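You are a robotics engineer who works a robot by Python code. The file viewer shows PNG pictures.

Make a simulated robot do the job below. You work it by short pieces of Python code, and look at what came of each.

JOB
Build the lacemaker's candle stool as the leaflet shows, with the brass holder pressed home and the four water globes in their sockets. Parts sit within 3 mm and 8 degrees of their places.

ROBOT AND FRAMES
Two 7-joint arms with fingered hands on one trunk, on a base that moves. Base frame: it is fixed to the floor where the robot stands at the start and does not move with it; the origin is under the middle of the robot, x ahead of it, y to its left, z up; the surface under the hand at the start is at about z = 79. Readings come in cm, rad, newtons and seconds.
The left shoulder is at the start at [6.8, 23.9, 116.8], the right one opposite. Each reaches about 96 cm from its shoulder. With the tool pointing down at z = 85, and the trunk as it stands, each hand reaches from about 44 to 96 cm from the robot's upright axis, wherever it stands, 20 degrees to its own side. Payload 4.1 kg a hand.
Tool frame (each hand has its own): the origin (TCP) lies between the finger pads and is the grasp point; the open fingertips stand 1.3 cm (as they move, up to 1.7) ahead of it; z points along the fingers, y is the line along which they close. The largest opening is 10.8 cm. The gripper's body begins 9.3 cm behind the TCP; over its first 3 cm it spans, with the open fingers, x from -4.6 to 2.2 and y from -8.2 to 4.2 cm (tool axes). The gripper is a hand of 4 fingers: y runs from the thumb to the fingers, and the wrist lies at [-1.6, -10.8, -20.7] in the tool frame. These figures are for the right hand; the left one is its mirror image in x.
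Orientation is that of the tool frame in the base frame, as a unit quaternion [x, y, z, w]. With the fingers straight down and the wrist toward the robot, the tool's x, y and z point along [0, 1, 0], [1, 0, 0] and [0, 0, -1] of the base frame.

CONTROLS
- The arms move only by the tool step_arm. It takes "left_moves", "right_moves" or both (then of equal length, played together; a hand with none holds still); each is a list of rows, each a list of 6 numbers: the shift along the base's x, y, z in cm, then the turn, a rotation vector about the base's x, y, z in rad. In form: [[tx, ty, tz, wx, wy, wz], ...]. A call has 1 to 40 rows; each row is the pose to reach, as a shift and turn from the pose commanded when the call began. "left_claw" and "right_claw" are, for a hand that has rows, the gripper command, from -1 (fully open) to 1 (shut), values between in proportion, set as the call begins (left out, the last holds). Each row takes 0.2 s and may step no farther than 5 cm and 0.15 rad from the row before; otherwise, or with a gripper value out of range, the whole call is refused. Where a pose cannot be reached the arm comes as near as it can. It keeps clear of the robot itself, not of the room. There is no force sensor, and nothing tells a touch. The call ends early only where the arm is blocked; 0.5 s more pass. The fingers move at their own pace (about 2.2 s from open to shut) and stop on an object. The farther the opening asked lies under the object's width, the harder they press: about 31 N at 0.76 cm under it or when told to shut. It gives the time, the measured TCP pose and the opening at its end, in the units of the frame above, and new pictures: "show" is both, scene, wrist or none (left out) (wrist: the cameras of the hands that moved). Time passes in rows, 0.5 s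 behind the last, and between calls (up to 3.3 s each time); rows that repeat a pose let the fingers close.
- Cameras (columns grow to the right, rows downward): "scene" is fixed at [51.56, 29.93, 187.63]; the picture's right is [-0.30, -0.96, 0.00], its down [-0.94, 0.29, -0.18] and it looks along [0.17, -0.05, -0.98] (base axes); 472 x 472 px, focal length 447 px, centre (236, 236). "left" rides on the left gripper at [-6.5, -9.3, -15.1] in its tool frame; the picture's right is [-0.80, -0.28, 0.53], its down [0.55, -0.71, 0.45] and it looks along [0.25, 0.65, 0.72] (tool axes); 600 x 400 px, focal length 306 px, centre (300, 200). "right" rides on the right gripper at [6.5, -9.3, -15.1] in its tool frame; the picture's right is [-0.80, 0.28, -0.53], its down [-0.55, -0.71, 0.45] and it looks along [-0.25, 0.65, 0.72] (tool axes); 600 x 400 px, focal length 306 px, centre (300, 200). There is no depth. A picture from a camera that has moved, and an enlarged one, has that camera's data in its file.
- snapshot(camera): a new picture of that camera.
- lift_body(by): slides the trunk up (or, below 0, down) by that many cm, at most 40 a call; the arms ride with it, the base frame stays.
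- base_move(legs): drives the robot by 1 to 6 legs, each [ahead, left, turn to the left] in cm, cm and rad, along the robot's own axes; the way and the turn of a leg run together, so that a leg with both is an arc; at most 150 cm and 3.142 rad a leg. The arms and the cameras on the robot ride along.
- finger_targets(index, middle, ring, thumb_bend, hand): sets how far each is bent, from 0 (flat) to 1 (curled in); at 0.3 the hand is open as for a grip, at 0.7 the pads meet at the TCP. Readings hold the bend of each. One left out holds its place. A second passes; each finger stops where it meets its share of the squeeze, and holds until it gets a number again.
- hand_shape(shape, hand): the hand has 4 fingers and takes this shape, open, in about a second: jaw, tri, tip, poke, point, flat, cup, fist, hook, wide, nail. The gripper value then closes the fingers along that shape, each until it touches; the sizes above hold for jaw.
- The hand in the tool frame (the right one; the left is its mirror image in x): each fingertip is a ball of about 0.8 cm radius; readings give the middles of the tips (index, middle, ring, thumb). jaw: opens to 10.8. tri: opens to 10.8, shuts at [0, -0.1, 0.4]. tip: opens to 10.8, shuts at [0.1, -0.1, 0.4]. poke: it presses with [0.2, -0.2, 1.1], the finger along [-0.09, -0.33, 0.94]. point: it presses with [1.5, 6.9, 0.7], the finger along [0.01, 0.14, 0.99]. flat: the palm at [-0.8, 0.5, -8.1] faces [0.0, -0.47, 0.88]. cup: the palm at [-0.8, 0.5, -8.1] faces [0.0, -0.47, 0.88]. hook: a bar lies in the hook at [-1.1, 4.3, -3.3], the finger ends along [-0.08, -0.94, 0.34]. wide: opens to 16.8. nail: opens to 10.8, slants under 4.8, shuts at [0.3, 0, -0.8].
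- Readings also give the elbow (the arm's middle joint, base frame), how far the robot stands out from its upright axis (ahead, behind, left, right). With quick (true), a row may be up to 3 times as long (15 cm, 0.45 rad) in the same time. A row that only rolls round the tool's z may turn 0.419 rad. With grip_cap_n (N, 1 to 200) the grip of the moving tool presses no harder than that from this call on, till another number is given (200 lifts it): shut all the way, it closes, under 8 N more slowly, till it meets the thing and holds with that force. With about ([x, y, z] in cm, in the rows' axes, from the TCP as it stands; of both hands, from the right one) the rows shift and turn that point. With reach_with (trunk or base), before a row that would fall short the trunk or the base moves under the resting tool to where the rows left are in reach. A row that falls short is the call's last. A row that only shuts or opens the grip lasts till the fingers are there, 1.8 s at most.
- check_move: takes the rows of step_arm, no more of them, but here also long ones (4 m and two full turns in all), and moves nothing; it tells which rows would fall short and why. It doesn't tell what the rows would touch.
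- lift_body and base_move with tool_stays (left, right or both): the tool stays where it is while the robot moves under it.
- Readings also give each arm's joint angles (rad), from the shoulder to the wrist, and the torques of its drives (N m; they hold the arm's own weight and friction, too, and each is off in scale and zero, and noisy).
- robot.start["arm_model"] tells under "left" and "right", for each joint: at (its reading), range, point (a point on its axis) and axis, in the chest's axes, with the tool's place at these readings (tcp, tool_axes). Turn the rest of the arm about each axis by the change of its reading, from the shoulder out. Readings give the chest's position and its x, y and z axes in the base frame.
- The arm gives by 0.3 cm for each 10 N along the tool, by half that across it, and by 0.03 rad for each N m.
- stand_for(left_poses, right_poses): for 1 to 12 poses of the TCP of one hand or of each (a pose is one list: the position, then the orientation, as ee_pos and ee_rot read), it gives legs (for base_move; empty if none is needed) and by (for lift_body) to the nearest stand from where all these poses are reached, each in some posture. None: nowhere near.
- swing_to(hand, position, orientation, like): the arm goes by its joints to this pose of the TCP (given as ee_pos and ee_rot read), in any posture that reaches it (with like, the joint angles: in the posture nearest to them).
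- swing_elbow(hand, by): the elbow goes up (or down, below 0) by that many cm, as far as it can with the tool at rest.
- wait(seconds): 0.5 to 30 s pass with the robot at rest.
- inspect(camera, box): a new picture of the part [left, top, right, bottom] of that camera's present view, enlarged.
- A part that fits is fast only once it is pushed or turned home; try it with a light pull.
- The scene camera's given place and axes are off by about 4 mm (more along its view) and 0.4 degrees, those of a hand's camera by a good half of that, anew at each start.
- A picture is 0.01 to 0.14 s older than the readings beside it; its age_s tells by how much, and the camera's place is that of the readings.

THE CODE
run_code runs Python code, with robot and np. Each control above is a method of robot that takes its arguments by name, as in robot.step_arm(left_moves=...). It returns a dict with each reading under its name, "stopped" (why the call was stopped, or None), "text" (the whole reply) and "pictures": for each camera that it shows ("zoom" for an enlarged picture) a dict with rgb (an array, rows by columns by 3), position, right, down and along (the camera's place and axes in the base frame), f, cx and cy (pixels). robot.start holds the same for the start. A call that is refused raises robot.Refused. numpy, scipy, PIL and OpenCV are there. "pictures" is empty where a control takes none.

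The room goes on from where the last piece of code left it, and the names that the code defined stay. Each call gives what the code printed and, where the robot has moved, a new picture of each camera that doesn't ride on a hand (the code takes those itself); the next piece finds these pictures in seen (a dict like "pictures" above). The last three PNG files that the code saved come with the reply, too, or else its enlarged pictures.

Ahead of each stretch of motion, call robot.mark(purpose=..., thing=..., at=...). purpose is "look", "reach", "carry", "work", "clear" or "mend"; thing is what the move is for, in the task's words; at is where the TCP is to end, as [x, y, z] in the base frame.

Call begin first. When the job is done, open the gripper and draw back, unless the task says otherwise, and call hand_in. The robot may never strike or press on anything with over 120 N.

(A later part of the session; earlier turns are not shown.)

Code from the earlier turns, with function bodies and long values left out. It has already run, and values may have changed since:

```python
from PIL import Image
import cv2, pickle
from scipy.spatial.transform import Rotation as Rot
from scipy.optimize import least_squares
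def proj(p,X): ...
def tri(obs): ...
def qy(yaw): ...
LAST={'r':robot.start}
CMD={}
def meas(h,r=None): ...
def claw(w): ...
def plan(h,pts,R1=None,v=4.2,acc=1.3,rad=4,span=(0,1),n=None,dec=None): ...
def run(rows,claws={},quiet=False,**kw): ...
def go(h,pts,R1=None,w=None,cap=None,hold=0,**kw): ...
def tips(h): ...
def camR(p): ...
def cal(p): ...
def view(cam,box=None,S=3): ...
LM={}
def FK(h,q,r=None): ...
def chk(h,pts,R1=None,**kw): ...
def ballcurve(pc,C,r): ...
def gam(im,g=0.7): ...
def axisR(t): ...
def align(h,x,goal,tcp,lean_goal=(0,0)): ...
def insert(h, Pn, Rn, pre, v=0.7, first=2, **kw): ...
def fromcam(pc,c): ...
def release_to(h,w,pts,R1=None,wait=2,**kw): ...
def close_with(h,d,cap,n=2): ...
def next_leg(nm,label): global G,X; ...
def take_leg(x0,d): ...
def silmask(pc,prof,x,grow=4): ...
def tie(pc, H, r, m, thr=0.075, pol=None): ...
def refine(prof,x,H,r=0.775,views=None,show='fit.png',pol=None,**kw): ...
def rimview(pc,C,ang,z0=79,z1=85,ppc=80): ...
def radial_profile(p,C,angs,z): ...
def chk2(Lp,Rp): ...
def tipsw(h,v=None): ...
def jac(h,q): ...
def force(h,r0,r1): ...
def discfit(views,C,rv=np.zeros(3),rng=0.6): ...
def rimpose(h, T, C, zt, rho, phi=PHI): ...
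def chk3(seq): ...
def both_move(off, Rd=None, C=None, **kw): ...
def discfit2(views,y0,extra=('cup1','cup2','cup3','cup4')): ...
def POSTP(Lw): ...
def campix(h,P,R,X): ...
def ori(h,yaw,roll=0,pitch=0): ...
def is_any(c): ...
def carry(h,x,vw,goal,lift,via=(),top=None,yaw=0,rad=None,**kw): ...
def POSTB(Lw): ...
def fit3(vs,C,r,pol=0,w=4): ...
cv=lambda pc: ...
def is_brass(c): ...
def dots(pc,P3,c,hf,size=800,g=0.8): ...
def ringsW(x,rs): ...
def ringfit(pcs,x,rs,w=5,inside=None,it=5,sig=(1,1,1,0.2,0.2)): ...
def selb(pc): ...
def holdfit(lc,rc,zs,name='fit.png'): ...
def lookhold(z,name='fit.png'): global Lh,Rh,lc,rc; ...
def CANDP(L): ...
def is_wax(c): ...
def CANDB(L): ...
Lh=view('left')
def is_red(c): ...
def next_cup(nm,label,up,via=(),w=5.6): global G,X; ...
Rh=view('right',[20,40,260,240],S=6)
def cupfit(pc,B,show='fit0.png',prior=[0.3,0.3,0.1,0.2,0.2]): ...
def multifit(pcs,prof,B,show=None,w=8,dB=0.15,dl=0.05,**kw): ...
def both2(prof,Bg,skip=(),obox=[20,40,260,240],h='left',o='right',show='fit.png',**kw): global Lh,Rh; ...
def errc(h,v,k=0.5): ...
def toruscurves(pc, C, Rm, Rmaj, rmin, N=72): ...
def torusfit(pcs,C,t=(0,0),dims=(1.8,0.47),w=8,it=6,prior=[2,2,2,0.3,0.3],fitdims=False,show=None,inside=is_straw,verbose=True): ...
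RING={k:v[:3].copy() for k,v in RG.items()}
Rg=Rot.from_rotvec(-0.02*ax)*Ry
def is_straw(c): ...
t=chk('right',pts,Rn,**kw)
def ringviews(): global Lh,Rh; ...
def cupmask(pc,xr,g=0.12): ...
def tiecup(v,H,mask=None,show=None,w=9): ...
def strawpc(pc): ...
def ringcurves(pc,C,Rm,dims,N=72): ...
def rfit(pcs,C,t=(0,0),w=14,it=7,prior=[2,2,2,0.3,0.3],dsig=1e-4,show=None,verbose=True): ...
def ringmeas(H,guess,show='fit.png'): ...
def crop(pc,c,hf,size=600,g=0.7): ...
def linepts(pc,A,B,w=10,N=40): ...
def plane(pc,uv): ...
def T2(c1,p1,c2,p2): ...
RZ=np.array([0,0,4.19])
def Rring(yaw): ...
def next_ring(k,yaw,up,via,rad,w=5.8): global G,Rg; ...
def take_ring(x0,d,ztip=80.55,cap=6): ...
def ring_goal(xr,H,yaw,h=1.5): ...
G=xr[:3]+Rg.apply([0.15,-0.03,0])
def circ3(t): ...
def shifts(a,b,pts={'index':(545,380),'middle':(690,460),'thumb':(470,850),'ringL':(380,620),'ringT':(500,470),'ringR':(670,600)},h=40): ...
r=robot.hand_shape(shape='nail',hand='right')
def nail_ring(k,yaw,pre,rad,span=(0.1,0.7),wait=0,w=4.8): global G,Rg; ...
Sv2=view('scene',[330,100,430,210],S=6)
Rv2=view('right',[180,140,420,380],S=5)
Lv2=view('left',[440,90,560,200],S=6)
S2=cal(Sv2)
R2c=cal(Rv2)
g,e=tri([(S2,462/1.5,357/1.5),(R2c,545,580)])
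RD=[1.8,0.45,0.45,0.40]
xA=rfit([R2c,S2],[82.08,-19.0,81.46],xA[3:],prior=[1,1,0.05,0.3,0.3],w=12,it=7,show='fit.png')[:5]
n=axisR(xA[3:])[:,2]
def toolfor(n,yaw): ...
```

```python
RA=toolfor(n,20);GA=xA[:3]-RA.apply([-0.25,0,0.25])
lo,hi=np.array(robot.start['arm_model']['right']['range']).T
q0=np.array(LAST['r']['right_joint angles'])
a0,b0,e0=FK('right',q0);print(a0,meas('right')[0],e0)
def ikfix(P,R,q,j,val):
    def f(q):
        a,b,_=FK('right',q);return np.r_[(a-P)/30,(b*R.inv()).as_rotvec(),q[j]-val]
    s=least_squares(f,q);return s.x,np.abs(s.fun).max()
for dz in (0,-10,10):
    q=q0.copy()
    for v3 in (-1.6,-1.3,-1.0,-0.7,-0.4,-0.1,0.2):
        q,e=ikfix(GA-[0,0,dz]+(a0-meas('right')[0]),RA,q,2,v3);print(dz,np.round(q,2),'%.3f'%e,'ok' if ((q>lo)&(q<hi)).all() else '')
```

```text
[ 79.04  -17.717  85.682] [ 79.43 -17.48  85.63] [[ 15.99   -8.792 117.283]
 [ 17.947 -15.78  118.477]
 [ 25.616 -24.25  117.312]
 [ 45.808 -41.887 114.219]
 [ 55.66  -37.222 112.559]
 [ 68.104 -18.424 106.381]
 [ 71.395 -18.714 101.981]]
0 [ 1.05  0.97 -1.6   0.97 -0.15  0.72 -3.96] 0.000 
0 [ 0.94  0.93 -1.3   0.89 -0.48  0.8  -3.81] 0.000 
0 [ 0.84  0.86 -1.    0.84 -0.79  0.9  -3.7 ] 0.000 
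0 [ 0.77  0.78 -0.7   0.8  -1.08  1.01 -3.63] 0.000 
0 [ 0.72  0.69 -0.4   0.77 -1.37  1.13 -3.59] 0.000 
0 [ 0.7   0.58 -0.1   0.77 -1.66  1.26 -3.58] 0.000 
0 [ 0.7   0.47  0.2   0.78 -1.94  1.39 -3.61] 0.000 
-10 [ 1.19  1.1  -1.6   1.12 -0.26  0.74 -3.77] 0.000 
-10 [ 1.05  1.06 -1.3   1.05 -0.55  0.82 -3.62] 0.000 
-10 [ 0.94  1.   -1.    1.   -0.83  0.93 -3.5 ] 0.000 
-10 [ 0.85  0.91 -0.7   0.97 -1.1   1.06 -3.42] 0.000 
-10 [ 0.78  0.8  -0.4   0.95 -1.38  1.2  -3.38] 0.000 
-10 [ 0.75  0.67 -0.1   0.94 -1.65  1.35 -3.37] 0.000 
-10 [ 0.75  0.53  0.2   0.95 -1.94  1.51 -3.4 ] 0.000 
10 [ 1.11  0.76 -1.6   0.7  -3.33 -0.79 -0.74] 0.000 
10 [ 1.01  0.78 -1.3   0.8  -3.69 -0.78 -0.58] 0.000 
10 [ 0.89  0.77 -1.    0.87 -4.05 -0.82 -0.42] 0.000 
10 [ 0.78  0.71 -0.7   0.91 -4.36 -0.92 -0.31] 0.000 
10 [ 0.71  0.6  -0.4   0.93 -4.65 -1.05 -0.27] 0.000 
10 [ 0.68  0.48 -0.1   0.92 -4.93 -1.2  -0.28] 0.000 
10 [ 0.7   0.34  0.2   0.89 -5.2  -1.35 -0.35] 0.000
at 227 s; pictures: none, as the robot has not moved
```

```python
RA=ori('right',16.5,18);GA=xA[:3]-RA.apply([-0.1,0,0.3])
t=chk3({'right':[(GA-3*RA.apply([0,0,1]),RA),(GA,RA)]});print(t);assert 'every row' in t
robot.mark(purpose='mend',thing='straw ring',at=list(map(float,GA)))
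r=robot.hand_shape(shape='tip',hand='right');LAST['r']=r;print(r['stopped'],r['right_finger_gap'],tips('right').tolist())
go('right',[GA-4.2*RA.apply([0,0,1]),GA],RA,w=5.8,rad=1.5,span=(0,0.7),n=9)
print(tips('right').tolist(),LAST['r']['right_joint angles'])
Sv2=view('scene',[330,100,430,210],S=6);Rv2=view('right',[180,140,420,380],S=5);S2=cal(Sv2);R2c=cal(Rv2)
xa=rfit([R2c,S2],xA[:3],xA[3:],prior=[1,1,0.05,0.05,0.05],w=14,it=7,show='fit.png')[:5]
Image.fromarray(gam(Rv2['rgb'],0.8)).save('r.png');print(tipsw('right')[[0,3]])
```

```text
right hand would fall short: row 1, 2 (row 1: joint 7 at its end (1 is at the shoulder); short by 0.7 cm and 0.087 rad; another posture of the arm reaches the last pose; with reach_with the robot looks for a place from which the rows are in reach)
Traceback (most recent call last):
  File "code147", line 2, in <module>
    t=chk3({'right':[(GA-3*RA.apply([0,0,1]),RA),(GA,RA)]});print(t);assert 'every row' in t
                                                                            ^^^^^^^^^^^^^^^^
AssertionError
at 227 s; pictures: scene
```

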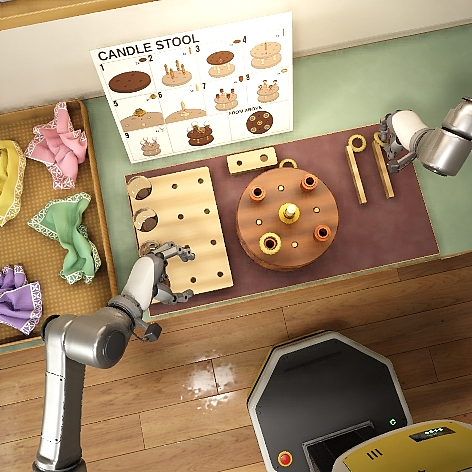

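```python
def pinchR(n,lyaw,roll):
    y=np.array([np.cos(np.radians(lyaw)),np.sin(np.radians(lyaw)),0]);y[2]=-(y[:2]@n[:2])/n[2];y/=np.linalg.norm(y)
    z=np.array([0,0,-1.]);z-=y*(y@z);z/=np.linalg.norm(z);R_=Rot.from_matrix(np.c_[np.cross(y,z),y,z])
    return Rot.from_rotvec(np.radians(roll)*y)*R_*Rot.from_rotvec([0,0,np.radians(3.5)])
for ly in (20,14,9):
    for ro in (8,12,16,20,24,28):
        RA=pinchR(n,ly,ro);GA=xA[:3]-RA.apply([-0.1,0,0.3])
        t=chk3({'right':[(GA-4*RA.apply([0,0,1]),RA),(GA,RA)]})
        print(ly,ro,'every row' in t,'rel tilt %.0f'%np.degrees(np.arccos(-RA.apply([0,0,1])@n)),np.round(GA+RA.apply([[0.1,3.7,0.42],[-0.3,-3.65,0.3]]),2).tolist())
```

```text
20 8 True rel tilt 33 [[85.51, -17.72, 81.32], [78.58, -20.21, 81.42]]
20 12 False rel tilt 29 [[85.51, -17.71, 81.32], [78.58, -20.21, 81.42]]
20 16 False rel tilt 25 [[85.5, -17.71, 81.32], [78.58, -20.21, 81.42]]
20 20 False rel tilt 21 [[85.5, -17.7, 81.32], [78.58, -20.21, 81.42]]
20 24 False rel tilt 17 [[85.5, -17.69, 81.32], [78.58, -20.21, 81.43]]
20 28 False rel tilt 13 [[85.49, -17.68, 81.32], [78.58, -20.21, 81.43]]
14 8 True rel tilt 33 [[85.6, -18.1, 80.99], [78.49, -19.84, 81.75]]
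14 12 True rel tilt 29 [[85.6, -18.09, 80.99], [78.49, -19.84, 81.75]]
14 16 True rel tilt 25 [[85.59, -18.08, 80.99], [78.49, -19.84, 81.75]]
14 20 False rel tilt 21 [[85.59, -18.07, 80.99], [78.49, -19.84, 81.75]]
14 24 False rel tilt 17 [[85.59, -18.07, 80.99], [78.49, -19.84, 81.75]]
14 28 False rel tilt 13 [[85.59, -18.06, 80.99], [78.49, -19.84, 81.75]]
9 8 True rel tilt 32 [[85.62, -18.42, 80.72], [78.46, -19.52, 82.01]]
9 12 True rel tilt 28 [[85.62, -18.41, 80.72], [78.46, -19.52, 82.01]]
9 16 True rel tilt 24 [[85.62, -18.4, 80.72], [78.46, -19.52, 82.02]]
9 20 True rel tilt 20 [[85.62, -18.39, 80.72], [78.46, -19.52, 82.02]]
9 24 True rel tilt 16 [[85.61, -18.39, 80.72], [78.46, -19.52, 82.02]]
9 28 True rel tilt 12 [[85.61, -18.38, 80.72], [78.46, -19.52, 82.02]]
at 227 s; pictures: scene
```

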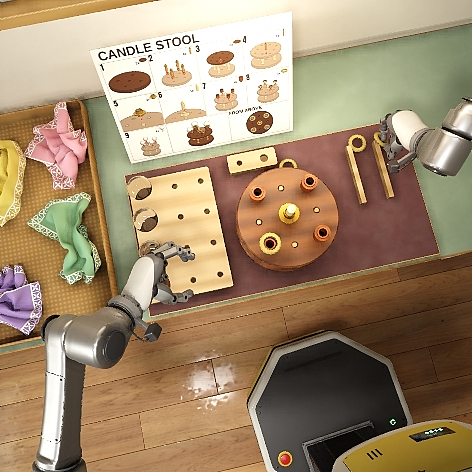

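```python
RA=pinchR(n,15,14);GA=xA[:3]-RA.apply([-0.1,0,0.3])
t=chk3({'right':[(GA-4*RA.apply([0,0,1]),RA),(GA,RA)]});print(t);assert 'every row' in t
robot.mark(purpose='mend',thing='straw ring',at=list(map(float,GA)))
r=robot.hand_shape(shape='tip',hand='right');LAST['r']=r;print(r['stopped'],r['right_finger_gap'],tips('right').tolist())
go('right',[GA-4.2*RA.apply([0,0,1]),GA],RA,w=5.8,rad=1.5,span=(0,0.7),n=9)
print(tips('right').tolist(),LAST['r']['right_joint angles'])
Sv2=view('scene',[330,100,430,210],S=6);Rv2=view('right',[180,140,420,380],S=5);S2=cal(Sv2);R2c=cal(Rv2)
xa=rfit([R2c,S2],xA[:3],xA[3:],prior=[1,1,0.05,0.05,0.05],w=14,it=7,show='fit.png')[:5]
Image.fromarray(gam(Rv2['rgb'],0.8)).save('r.png');print(tipsw('right')[[0,3]])
```

```text
every row is in reach
None 10.26 [[0.09, 5.61, 0.44], [-0.87, -0.38, -5.1], [-2.63, -0.81, -6.01], [-0.76, -5.7, 0.33]]
t=229.8 right pos [ 82.06 -18.91  81.73] err [ 0.01  0.04 -0.01] rot err [ 0.001  0.003 -0.002] gap 6.03 elbow [ 45. -42. 109.] stopped None
[[0.02, 3.61, 0.54], [-0.87, -0.38, -5.1], [-2.63, -0.81, -6.01], [-0.48, -3.75, 0.3]] [0.977, 0.977, -1.08, 1.166, -1.581, 0.775, -2.979]
C [ 82.14 -18.9   81.34] lean [ 13.4 -38.3] dims [1.8  0.45 0.45 0.4 ] n 118 med 1.02 sd [0.02 0.01 0.03 0.66 0.52]
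[[ 85.509 -18.057  80.893]
 [ 78.443 -20.048  81.658]]
at 230 s; pictures: scene, fit.png, r.png
```

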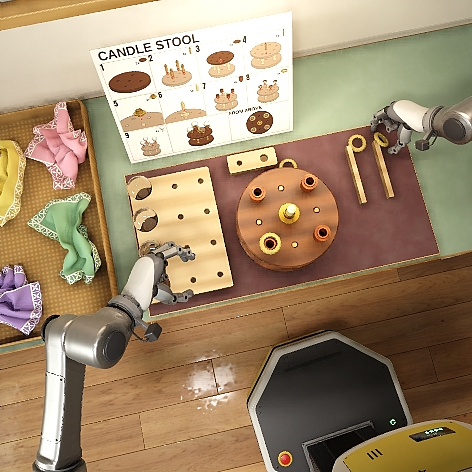

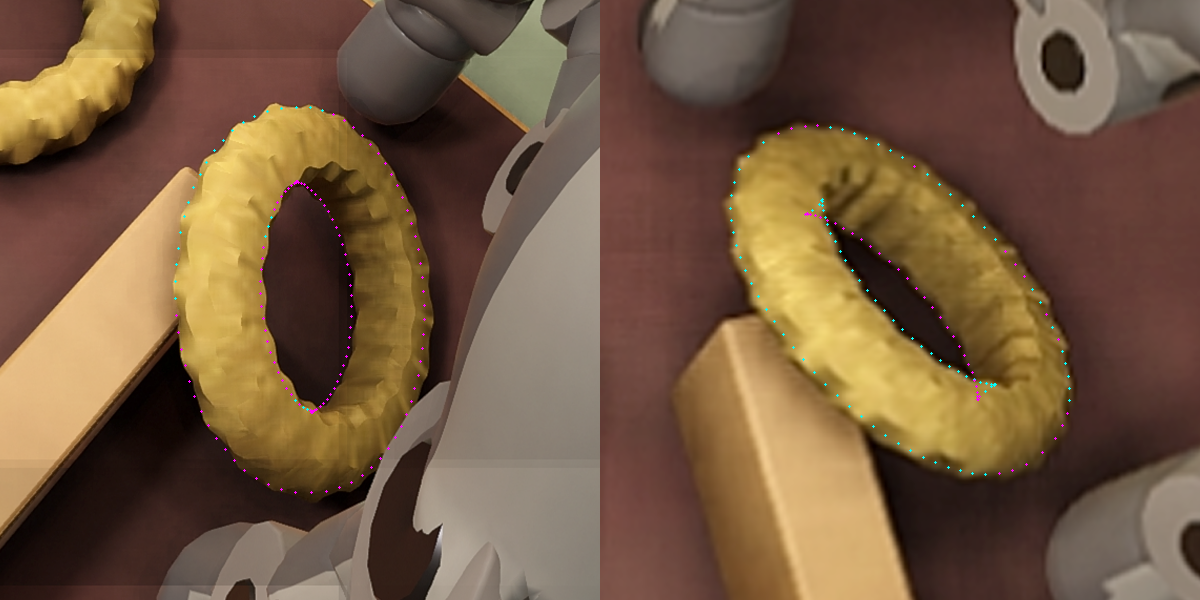

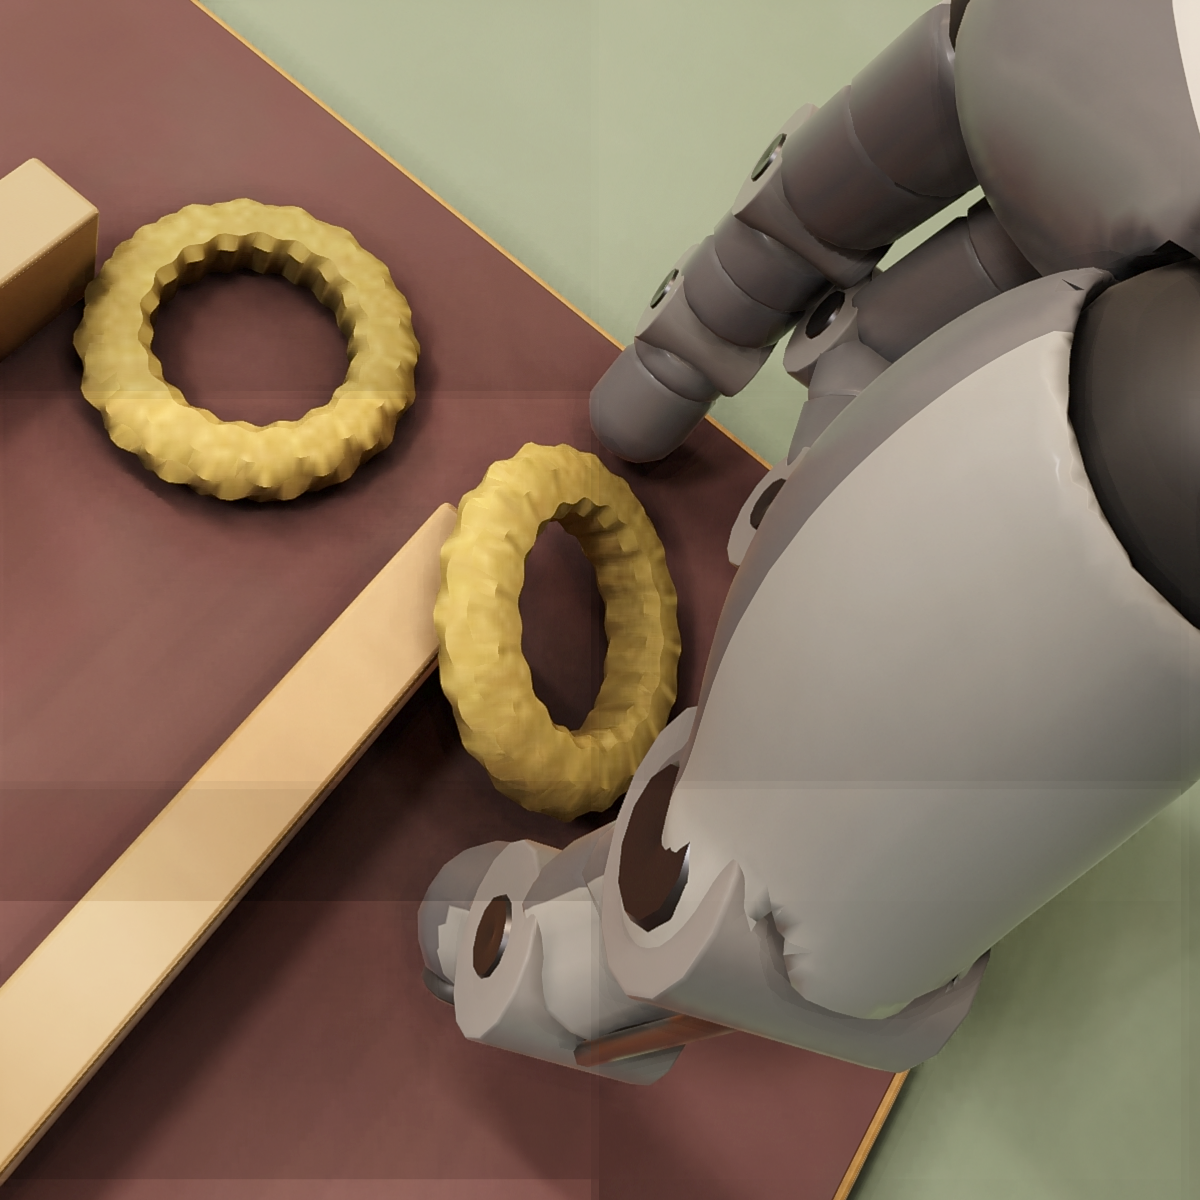

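```python
P_,R_=meas('right');nn=axisR(xa[3:])[:,2]
cl=P_+R_.apply([[0.05,2.95,0.45],[-0.3,-2.95,0.3]]);print((cl-xa[:3])@nn)
e=cl[0]-cl[1];e/=np.linalg.norm(e);lat=np.cross(nn,e);print('along',(cl.mean(0)-xa[:3])@e,'lateral',(cl.mean(0)-xa[:3])@lat,lat)
tw=tipsw('right')[[0,3]]
Image.fromarray(np.hstack([dots(p_,[np.vstack([ballcurve(p_,t_,0.75) for t_ in tw]),np.array([*tw])],proj(p_,xa[:3]),hf,size=800) for p_,hf in ((R2c,420),(S2,140))])).save('fit.png')
```

```text
[-0.084  0.085]
along -0.11358334389710699 lateral -0.020334291770158563 [-0.137  0.75   0.646]
at 230 s; pictures: fit.png
```

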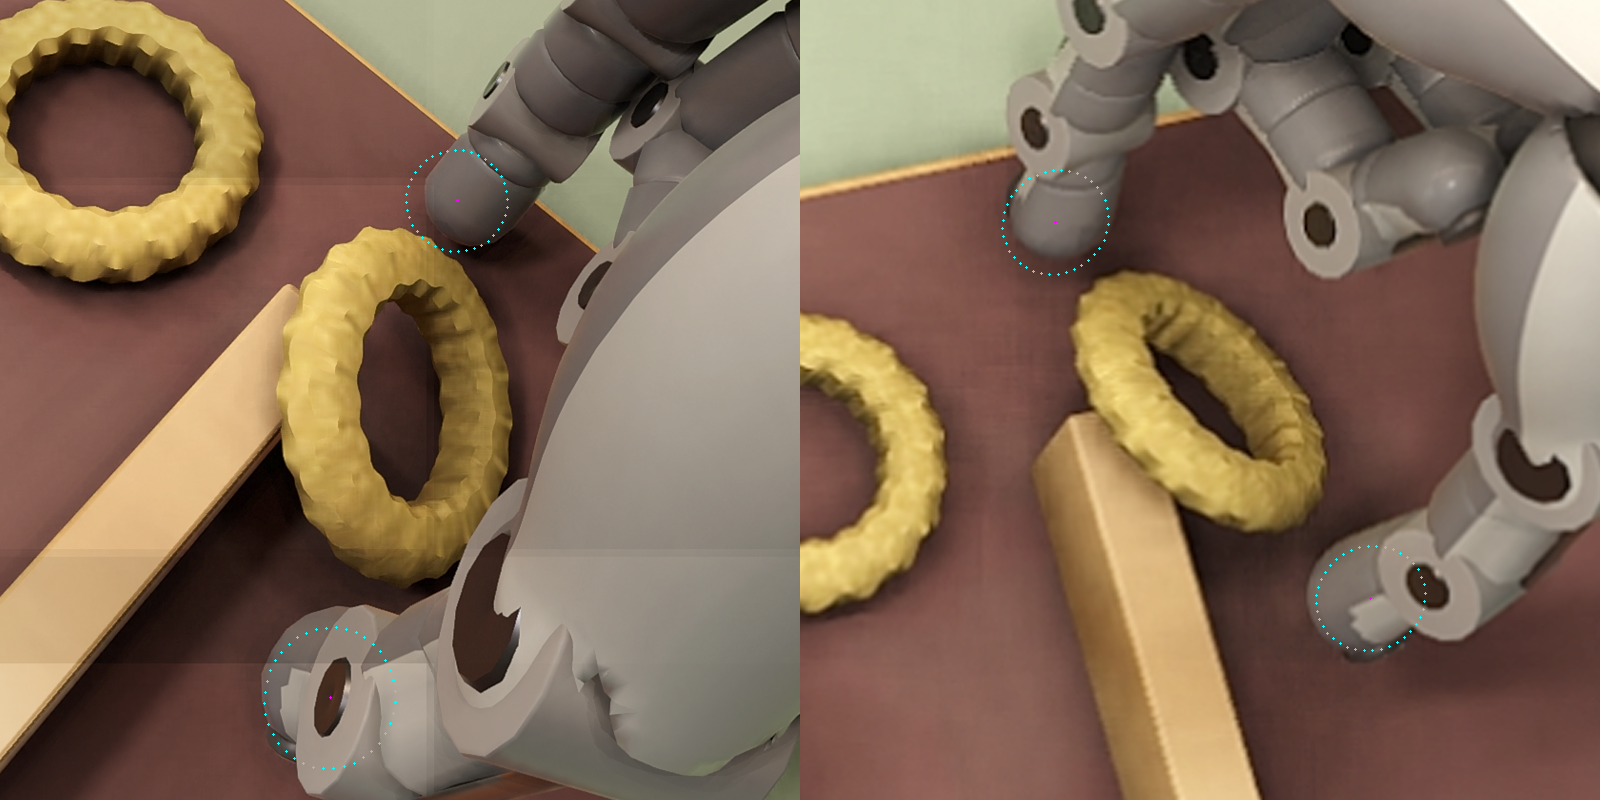

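```python
close_with('right',[0.07,0.17,-0.03],5,n=1)
vA=view('right',[200,170,400,370],S=6);Sv2=view('scene',[330,100,430,210],S=6)
xa2=rfit([cal(vA),cal(Sv2)],xa[:3],xa[3:],prior=[1,1,0.2,0.1,0.1],w=16,it=7,show='fit.png')[:5]
nn=axisR(xa2[3:])[:,2];print((tipsw('right')[[0,3]]-xa2[:3])@nn)
Image.fromarray(gam(vA['rgb'],0.8)).save('r.png')
```

```text
t=231.7 right pos [ 82.12 -18.74  81.56] err [ 0.    0.04 -0.15] rot err [ 0.001  0.003 -0.002] gap 3.65 elbow [ 45. -41. 109.] stopped None
[[-0.02, 2.15, 0.37], [-0.86, -0.35, -5.81], [-2.67, -0.81, -6.65], [-0.37, -3.07, 0.4]]
C [ 81.73 -18.92  81.46] lean [  7.7 -39.2] dims [1.8  0.45 0.45 0.4 ] n 95 med 0.66 sd [0.03 0.01 0.04 0.9  0.71]
[-0.465  0.036]
at 232 s; pictures: scene, fit.png, r.png
```

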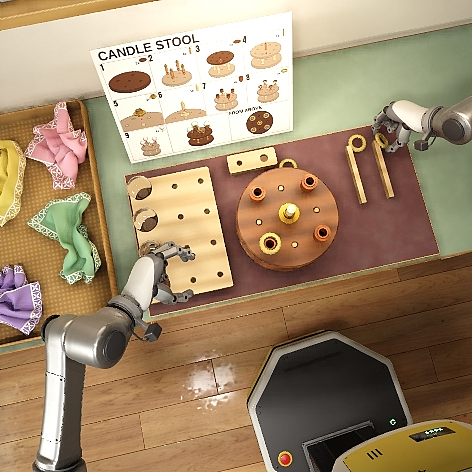

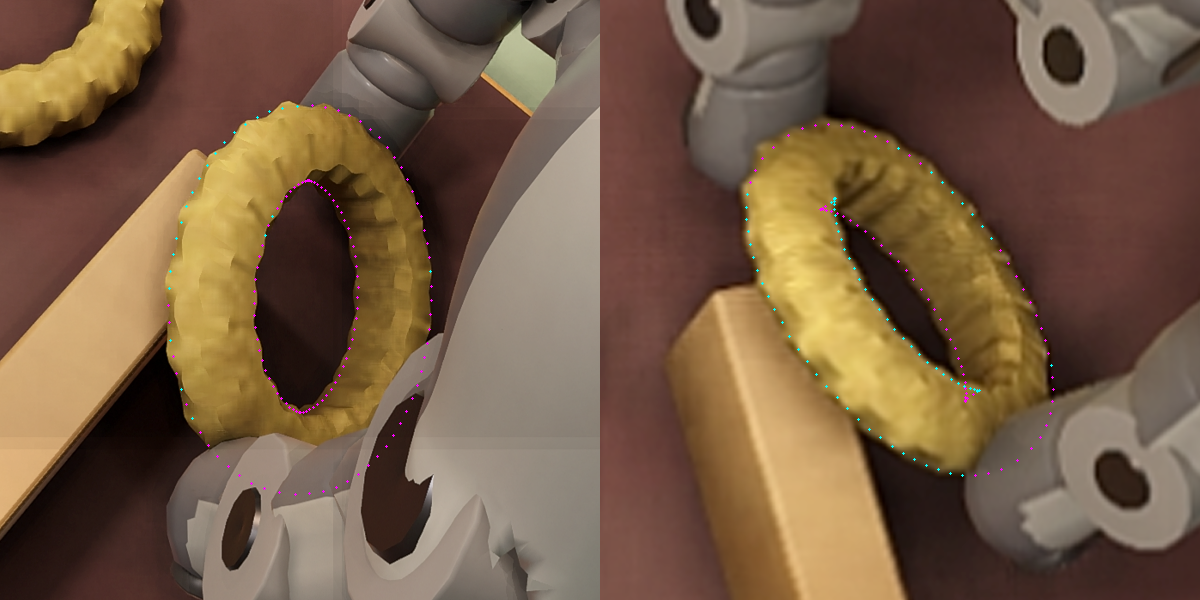

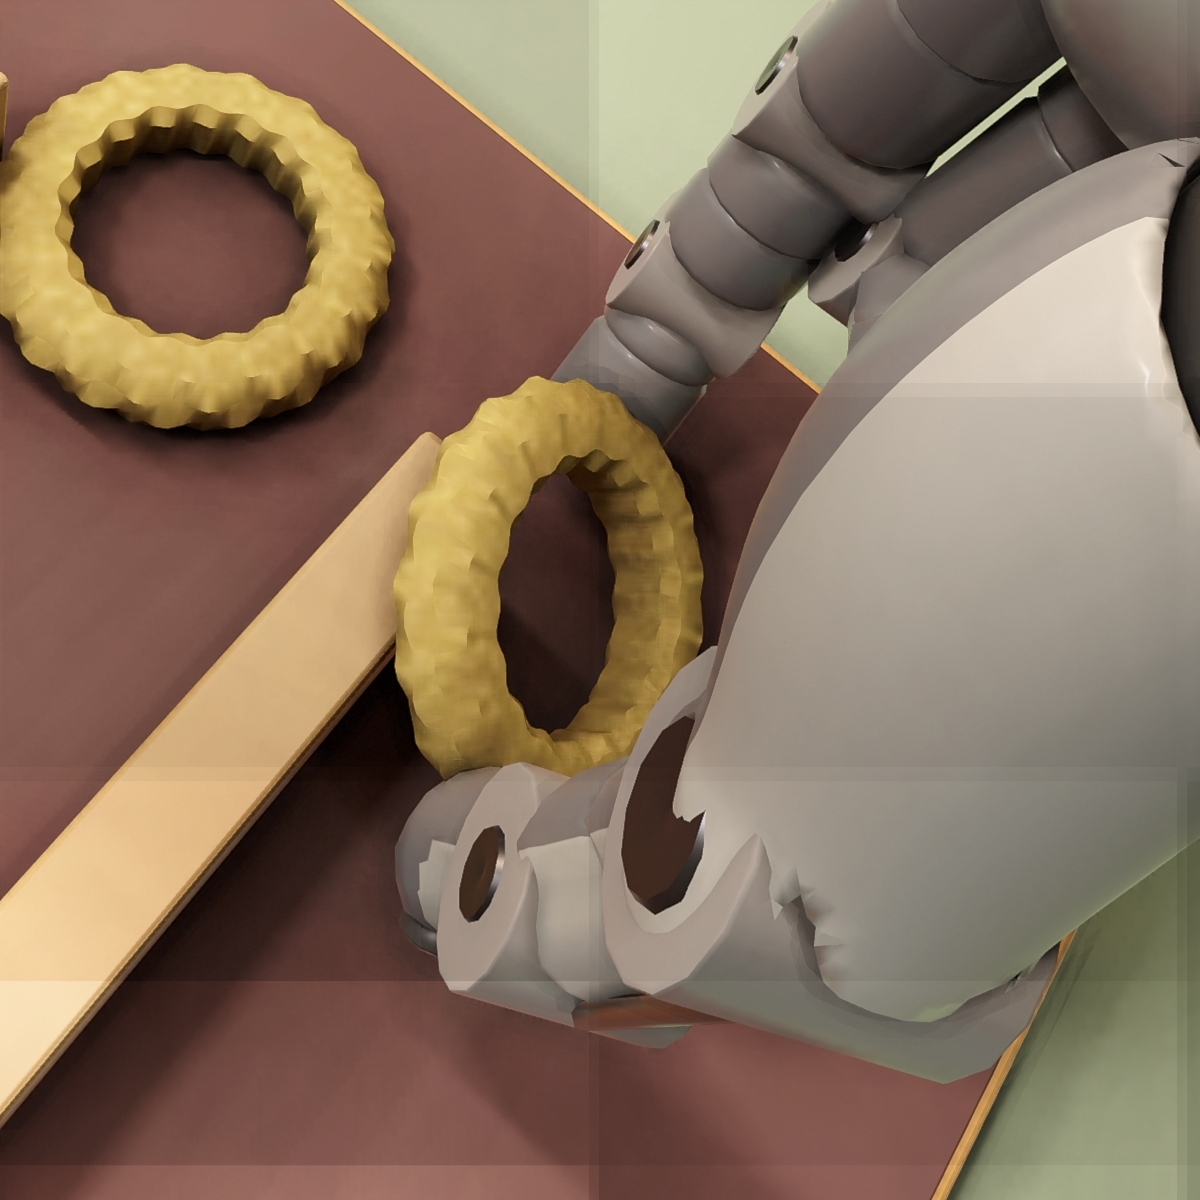

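```python
xa=xa2;cR=camR(cal(vA)).T@(xa[:3]-cal(vA)['position']);nR=meas('right')[1].inv().apply(nn)
goal=np.array([78.5,-16.95,83.3])
Pn,Rn=align('right',xa,goal,meas('right')[0]);print(Pn,np.degrees((Rn*qy(0).inv()).as_rotvec()))
H=LM['tNR']['X']
robot.mark(purpose='carry',thing='straw ring',at=list(map(float,H+[0,0,4.6])))
p=CMD['right'][0];pts=[p+[0,-0.15,1.7],Pn];kw=dict(rad=1.0,span=(0.1,1),n=8)
t=chk('right',pts,Rn,**kw);print(t);assert 'every row' in t
go('right',pts,Rn,**kw);print(tips('right')[[0,3]].tolist())
vB=view('right',[200,170,400,370],S=6)
PN={'indexj':(650,260),'index':(640,350),'thumbj':(480,870),'ringL':(450,580),'ringT':(550,440),'ringR':(660,560),'ringB':(520,720)}
print(shifts(vA,vB,PN))
Image.fromarray(np.hstack([gam(vA['rgb'][250:950,300:900],0.8),gam(vB['rgb'][250:950,300:900],0.8)])).save('v.png')
```

```text
[ 78.879 -16.764  83.463] [-26.542   2.082   9.097]
every row is in reach
t=234.4 right pos [ 78.76 -16.87  83.43] err [-0.12 -0.11 -0.03] rot err [ 0.001  0.004 -0.006] gap 3.67 elbow [ 50. -36. 116.] stopped None
[[-0.02, 2.15, 0.37], [-0.37, -3.07, 0.4]]
{'indexj': (1, 0, 0.52), 'index': (3, 2, 0.69), 'thumbj': (0, 0, 0.87), 'ringL': (36, -23, 0.89), 'ringT': (-1, 0, 0.97), 'ringR': (18, 45, 0.68), 'ringB': (-2, 0, 0.94)}
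at 234 s; pictures: scene, v.png
```

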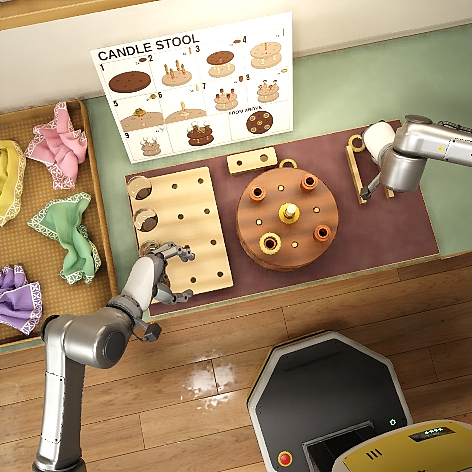

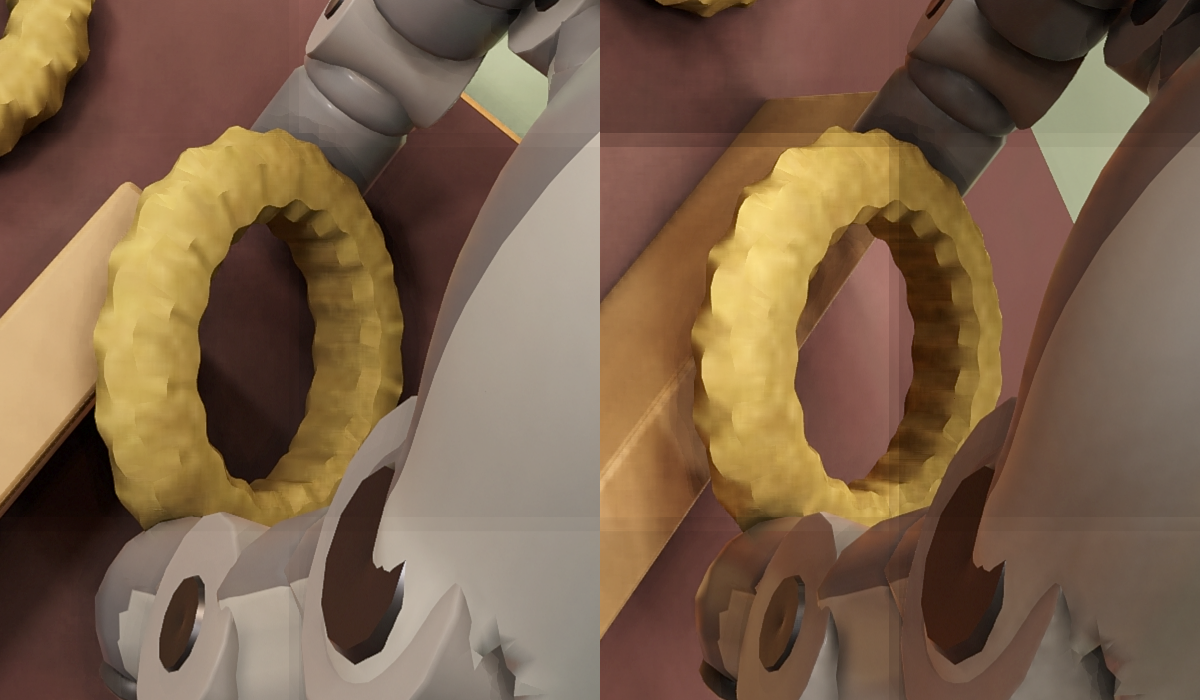

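```python
pc=cal(vB);g=fromcam(pc,cR);nn=meas('right')[1].apply(nR)
xr=np.r_[g,np.arcsin(nn[0]),np.arcsin(nn[1])];print(xr)
Pn,Rn=align('right',xr,H+RZ+[0,0,1.5],meas('right')[0]);print(Pn)
pts=[[76.5,-14.5,98],[Pn[0]+0.3,Pn[1]-0.4,98.4],Pn];kw=dict(rad=[8,1.6],span=(0.2,0.9),acc=0.8)
t=chk('right',pts,Rn,**kw);print(t);assert 'every row' in t
go('right',pts,Rn,**kw);print(tips('right')[[0,3]].tolist())
ringviews();print(shifts(vB,Rh,PN))
xr=ringmeas(H,np.r_[fromcam(cal(Rh),cR),0,0])
Image.fromarray(np.hstack([gam(Lh['rgb'][400:1200,700:1380],0.8),gam(Rh['rgb'][250:1050,150:900],0.8)])).save('v.png')
```

```text
[ 78.46  -16.927  83.317   0.003   0.   ]
[62.991  6.428 96.304]
every row is in reach
t=237.9 right pos [62.93  6.41 96.37] err [-0.06 -0.02  0.07] rot err [ 0.002  0.004 -0.005] gap 3.52 elbow [ 56. -19. 126.] stopped None
[[-0.02, 2.15, 0.37], [-0.32, -3.04, 0.27]]
{'indexj': (-2, 1, 0.68), 'index': (-2, -1, 0.61), 'thumbj': (1, -7, 0.88), 'ringL': (36, -45, 0.4), 'ringT': (1, -5, 0.89), 'ringR': (0, -4, 0.93), 'ringB': (45, 9, 0.47)}
tie left [ 0.08 -0.22  0.  ]
tie right [ 0.14 -0.02  0.  ]
C [62.66  6.3  96.28] lean [-2.6 -2.3] dims [1.8  0.45 0.45 0.4 ] n 85 med 1.96 sd [0.02 0.02 0.02 0.39 0.36]
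offset [0.09 0.04 1.62]
at 238 s; pictures: scene, fit.png, v.png
```

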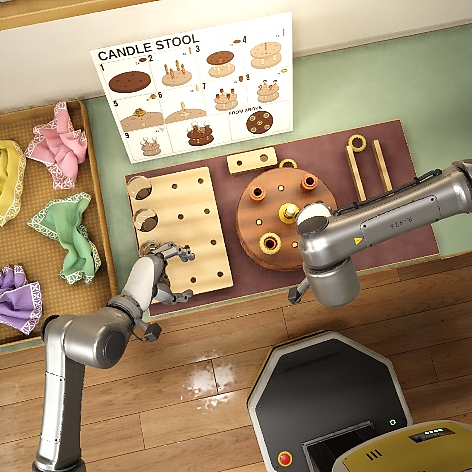

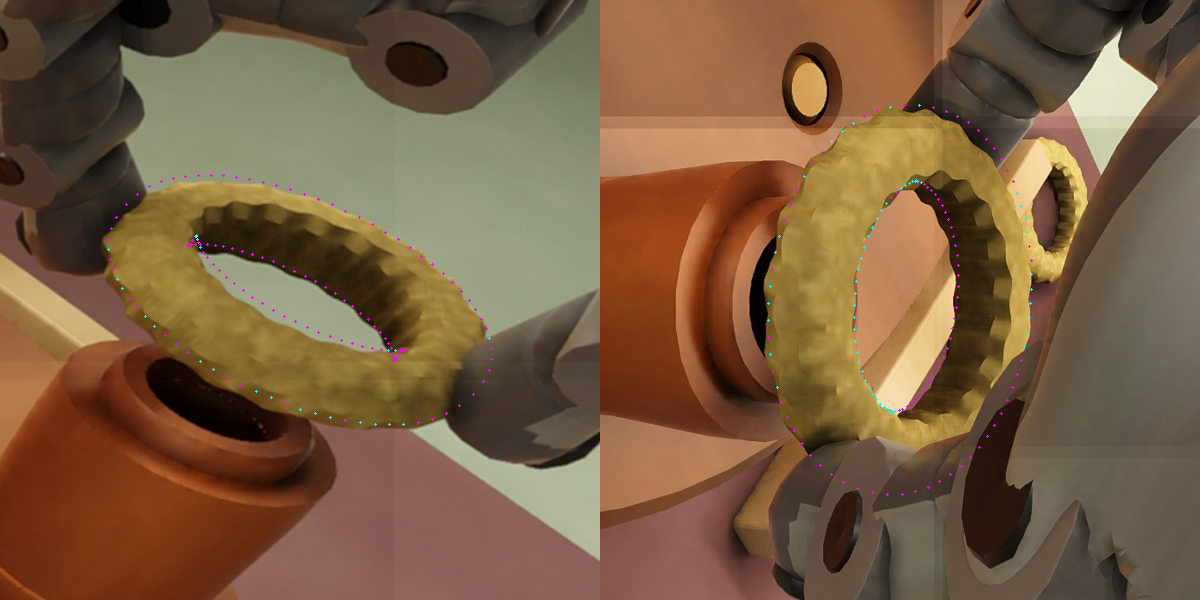

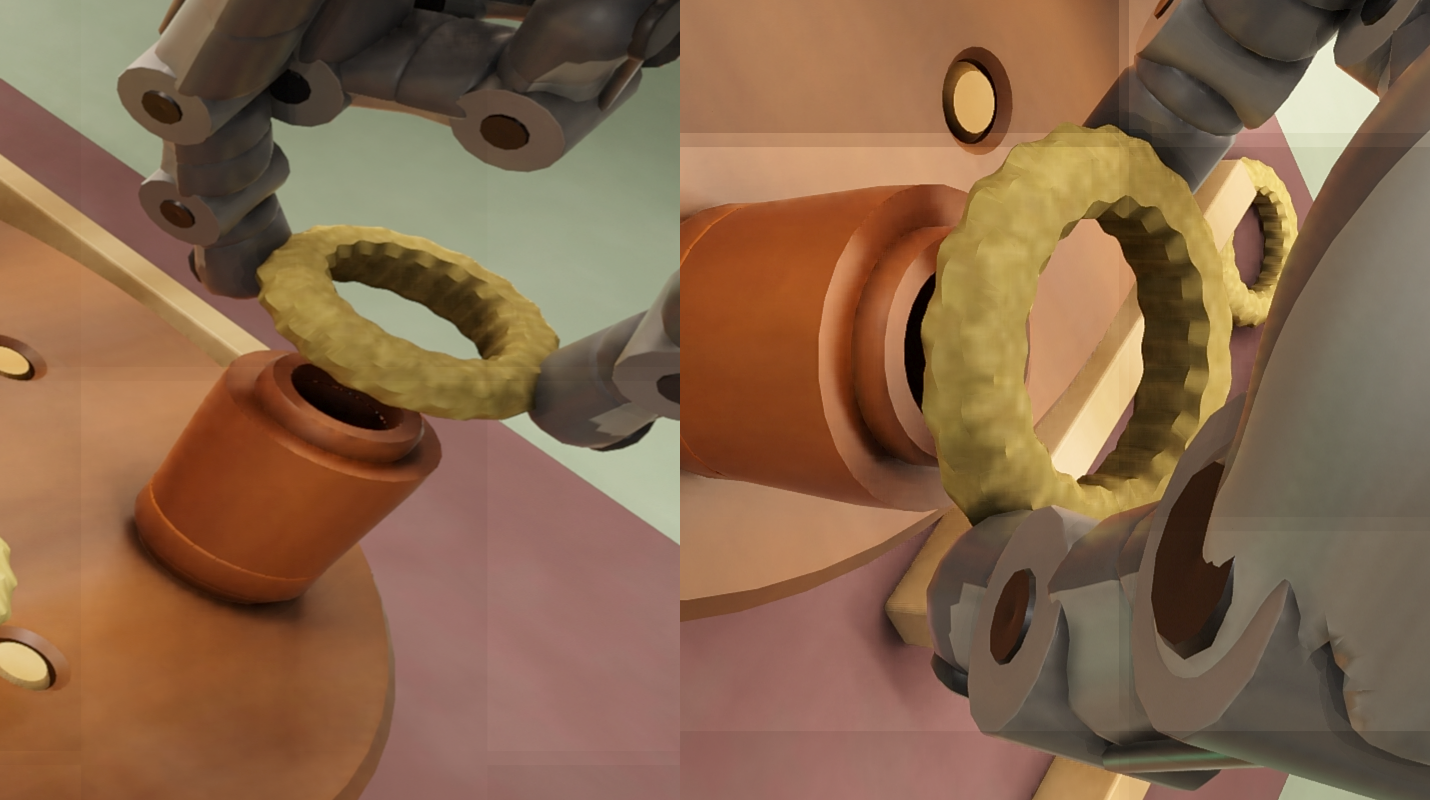

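```python
pl=tiecup(Lh,H,lambda pc:cupmask(pc,xr));pr=tiecup(Rh,H,lambda pc:cupmask(pc,xr))
for RD in ([1.8,0.45,0.355,0.28],[1.8,0.45,0.40,0.38],[1.8,0.44,0.38,0.36]):
    xx=rfit([pl,pr],xr[:3],xr[3:5],w=10,it=6,show='fit.png');print(np.round(xx[:3]-H-RZ,2))
xx=rfit([pl,pr],xr[:3],xr[3:5],w=10,it=6,dsig=0.05);print(np.round(xx[:3]-H-RZ,2))
Hn=LM['tNL']['X'];p2=tiecup(Lh,Hn,lambda pc:cupmask(pc,np.r_[Hn+RZ,0,0]));x2=rfit([p2],Hn+RZ,prior=[0.2,0.2,0.2,0.2,0.2],dsig=0.05);print(x2[:3]-Hn-RZ)
```

```text
tie left [ 0.08 -0.23  0.  ]
tie right [ 0.14 -0.02  0.  ]
C [62.68  6.28 96.28] lean [-2.9 -2. ] dims [1.8   0.45  0.355 0.28 ] n 83 med 1.30 sd [0.02 0.02 0.02 0.44 0.38]
[0.11 0.01 1.62]
C [62.67  6.27 96.29] lean [-2.7 -1.9] dims [1.8  0.45 0.4  0.38] n 81 med 1.30 sd [0.02 0.02 0.02 0.48 0.41]
[0.1  0.01 1.63]
C [62.64  6.26 96.3 ] lean [-1.2 -0.8] dims [1.8  0.44 0.38 0.36] n 84 med 1.63 sd [0.01 0.02 0.02 0.37 0.37]
[ 0.07 -0.01  1.64]
C [62.61  6.27 96.31] lean [-0.4 -0.5] dims [1.805 0.478 0.357 0.342] n 83 med 1.24 sd [0.02 0.02 0.02 0.39 0.42]
[0.03 0.   1.65]
tie left [ 0.12 -0.18 -0.  ]
C [63.68 17.79 94.72] lean [-0.2 -1.6] dims [1.778 0.486 0.382 0.375] n 115 med 1.08 sd [0.06 0.15 0.12 0.34 0.35]
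[ 0.027 -0.032  0.045]
at 238 s; pictures: fit.png
```

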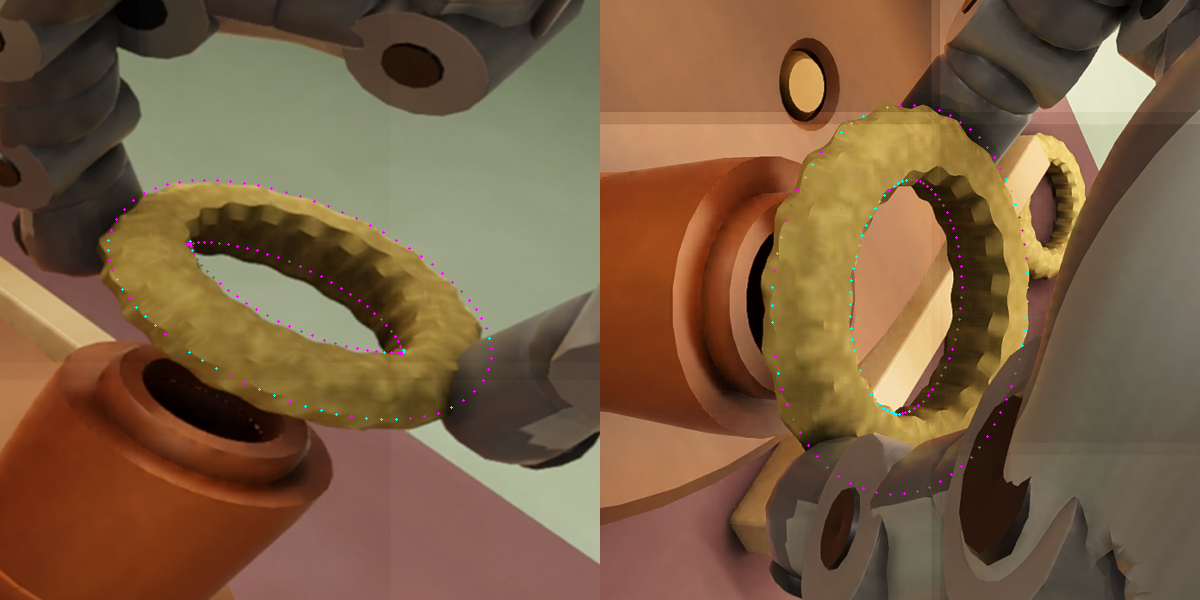

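```python
RD=[1.8,0.46,0.38,0.33]
xr=np.r_[H+RZ+[0.08,0.0,1.6],np.radians([-2,-1.5])]
Pn,Rn=align('right',xr,H+RZ+[0,0,-0.03],meas('right')[0])
r0=LAST['r']
r1=insert('right',Pn,Rn,1.0,v=0.34,first=1);print(force('right',r0,r1),tips('right')[[0,3]].tolist())
ringviews();xr=ringmeas(H,np.r_[H+RZ,0,0])
```

```text
t=238.9 right pos [62.7   6.56 94.75] err [-0.21  0.13  0.09] rot err [ 0.     0.001 -0.005] gap 3.54 elbow [ 56. -18. 125.] stopped None
[-0.043  1.386 -0.77 ] [[-0.02, 2.15, 0.37], [-0.31, -3.17, 0.29]]
tie left [ 0.07 -0.24  0.  ]
tie right [ 0.03  0.01 -0.  ]
C [62.52  6.19 94.7 ] lean [ 1.2 -0.8] dims [1.8  0.46 0.38 0.33] n 117 med 1.49 sd [0.02 0.02 0.02 0.31 0.34]
offset [-0.05 -0.08  0.05]
at 239 s; pictures: scene, fit.png
```

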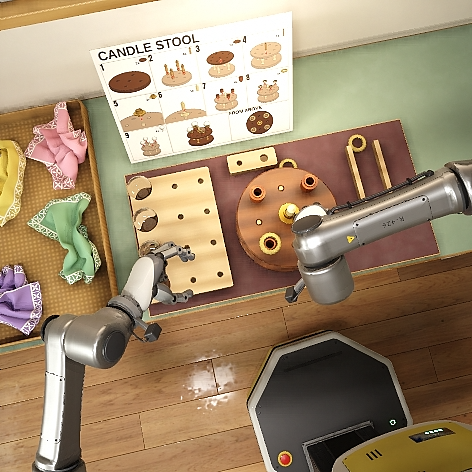

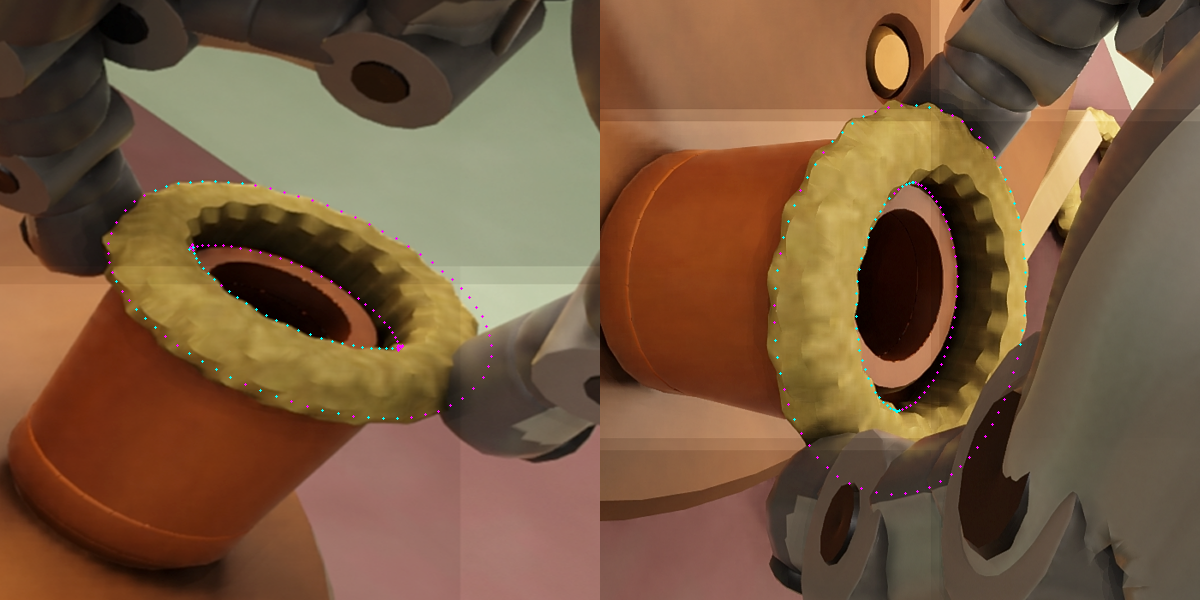

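```python
def RL(lyaw): return qy(np.radians(lyaw-3.5))
def railpt(x): return np.array([x,-10.33+(82.89-x)*0.0963,81.83+0.55])
for ly in (28,32,36): print(ly,chk3({'right':[(RING['r2']+[0,0,10],RL(15)),(RING['r2']+[0,0,0.8],RL(15)),(railpt(79.8)+[0,0,0.3],RL(ly))]})[:150])
def tip_ring(C,lyaw,pre,rad,span=(0.1,0.7),wait=0,w=5.5,first=None,purpose='reach'):
    global G,Rg
    Rg=RL(lyaw);G=np.array(C)+Rg.apply([0.15,0.05,0]);G[2]=81.75
    robot.mark(purpose=purpose,thing='straw ring',at=list(map(float,G)))
    rows=[[0.]*6]*wait+plan('right',[np.array(q,float) for q in pre]+[[G[0],G[1],first or 90],G],Rg,rad=rad,span=span,dec=0.6)
    t=robot.check_move(right_moves=rows)['text'].split('\n')[0];print(t);assert 'every row' in t
    run({'right':rows},{'right':claw(w)})
    v=view('right',[120,120,420,420-20],S=4);pc=cal(v)
    x=rfit([pc],C,prior=[1,1,0.03,1e-3,1e-3],w=16,show='fit0.png')
    P_,R_=meas('right');print(tips('right')[[0,3]].tolist(),tipsw('right')[[0,3]])
    d=x[:3]-(P_+R_.apply([-0.13,-0.05,0]));print('grasp error',d);return x[:5],d,v
p=CMD['right'][0]
x0,d,vw=tip_ring(RING['r2'],15,[p+[0,0,4.5],[76,-10,98]],[2,7,5],span=(0.15,0.75),wait=3)
Image.fromarray(gam(vw['rgb'],0.8)).save('v.png')
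Ls=view('left',[370,40,600,260],S=6);pl=tiecup(Ls,H,lambda pc:cupmask(pc,np.r_[H+RZ,0,0]))
xx=rfit([pl],H+RZ,prior=[0.2,0.2,0.2,0.2,0.2],show='fit.png');print(xx[:3]-H-RZ)
```

```text
28 every row is in reach
32 every row is in reach
36 every row is in reach
every row is in reach
t=244.6 right pos [ 83.41 -13.2   81.86] err [-0.01 -0.08  0.11] rot err [-0.     0.003 -0.004] gap 5.65 elbow [ 49. -38. 114.] stopped None
C [ 83.31 -13.15  80.36] lean [ 0. -0.] dims [1.8  0.46 0.38 0.33] n 44 med 1.50 sd [0.02 0.01 0.03 0.06 0.06]
[[0.04, 3.53, 0.54], [-0.28, -3.58, 0.33]] [[ 86.862 -12.47   81.31 ]
 [ 79.953 -14.175  81.54 ]]
grasp error [-0.072  0.191 -1.503]
tie left [ 0.08 -0.23  0.  ]
C [62.54  6.07 94.61] lean [-0.1 -2.8] dims [1.8  0.46 0.38 0.33] n 87 med 1.74 sd [0.03 0.12 0.06 0.36 0.55]
[-0.031 -0.19  -0.045]
at 245 s; pictures: scene, fit0.png, v.png, fit.png
```

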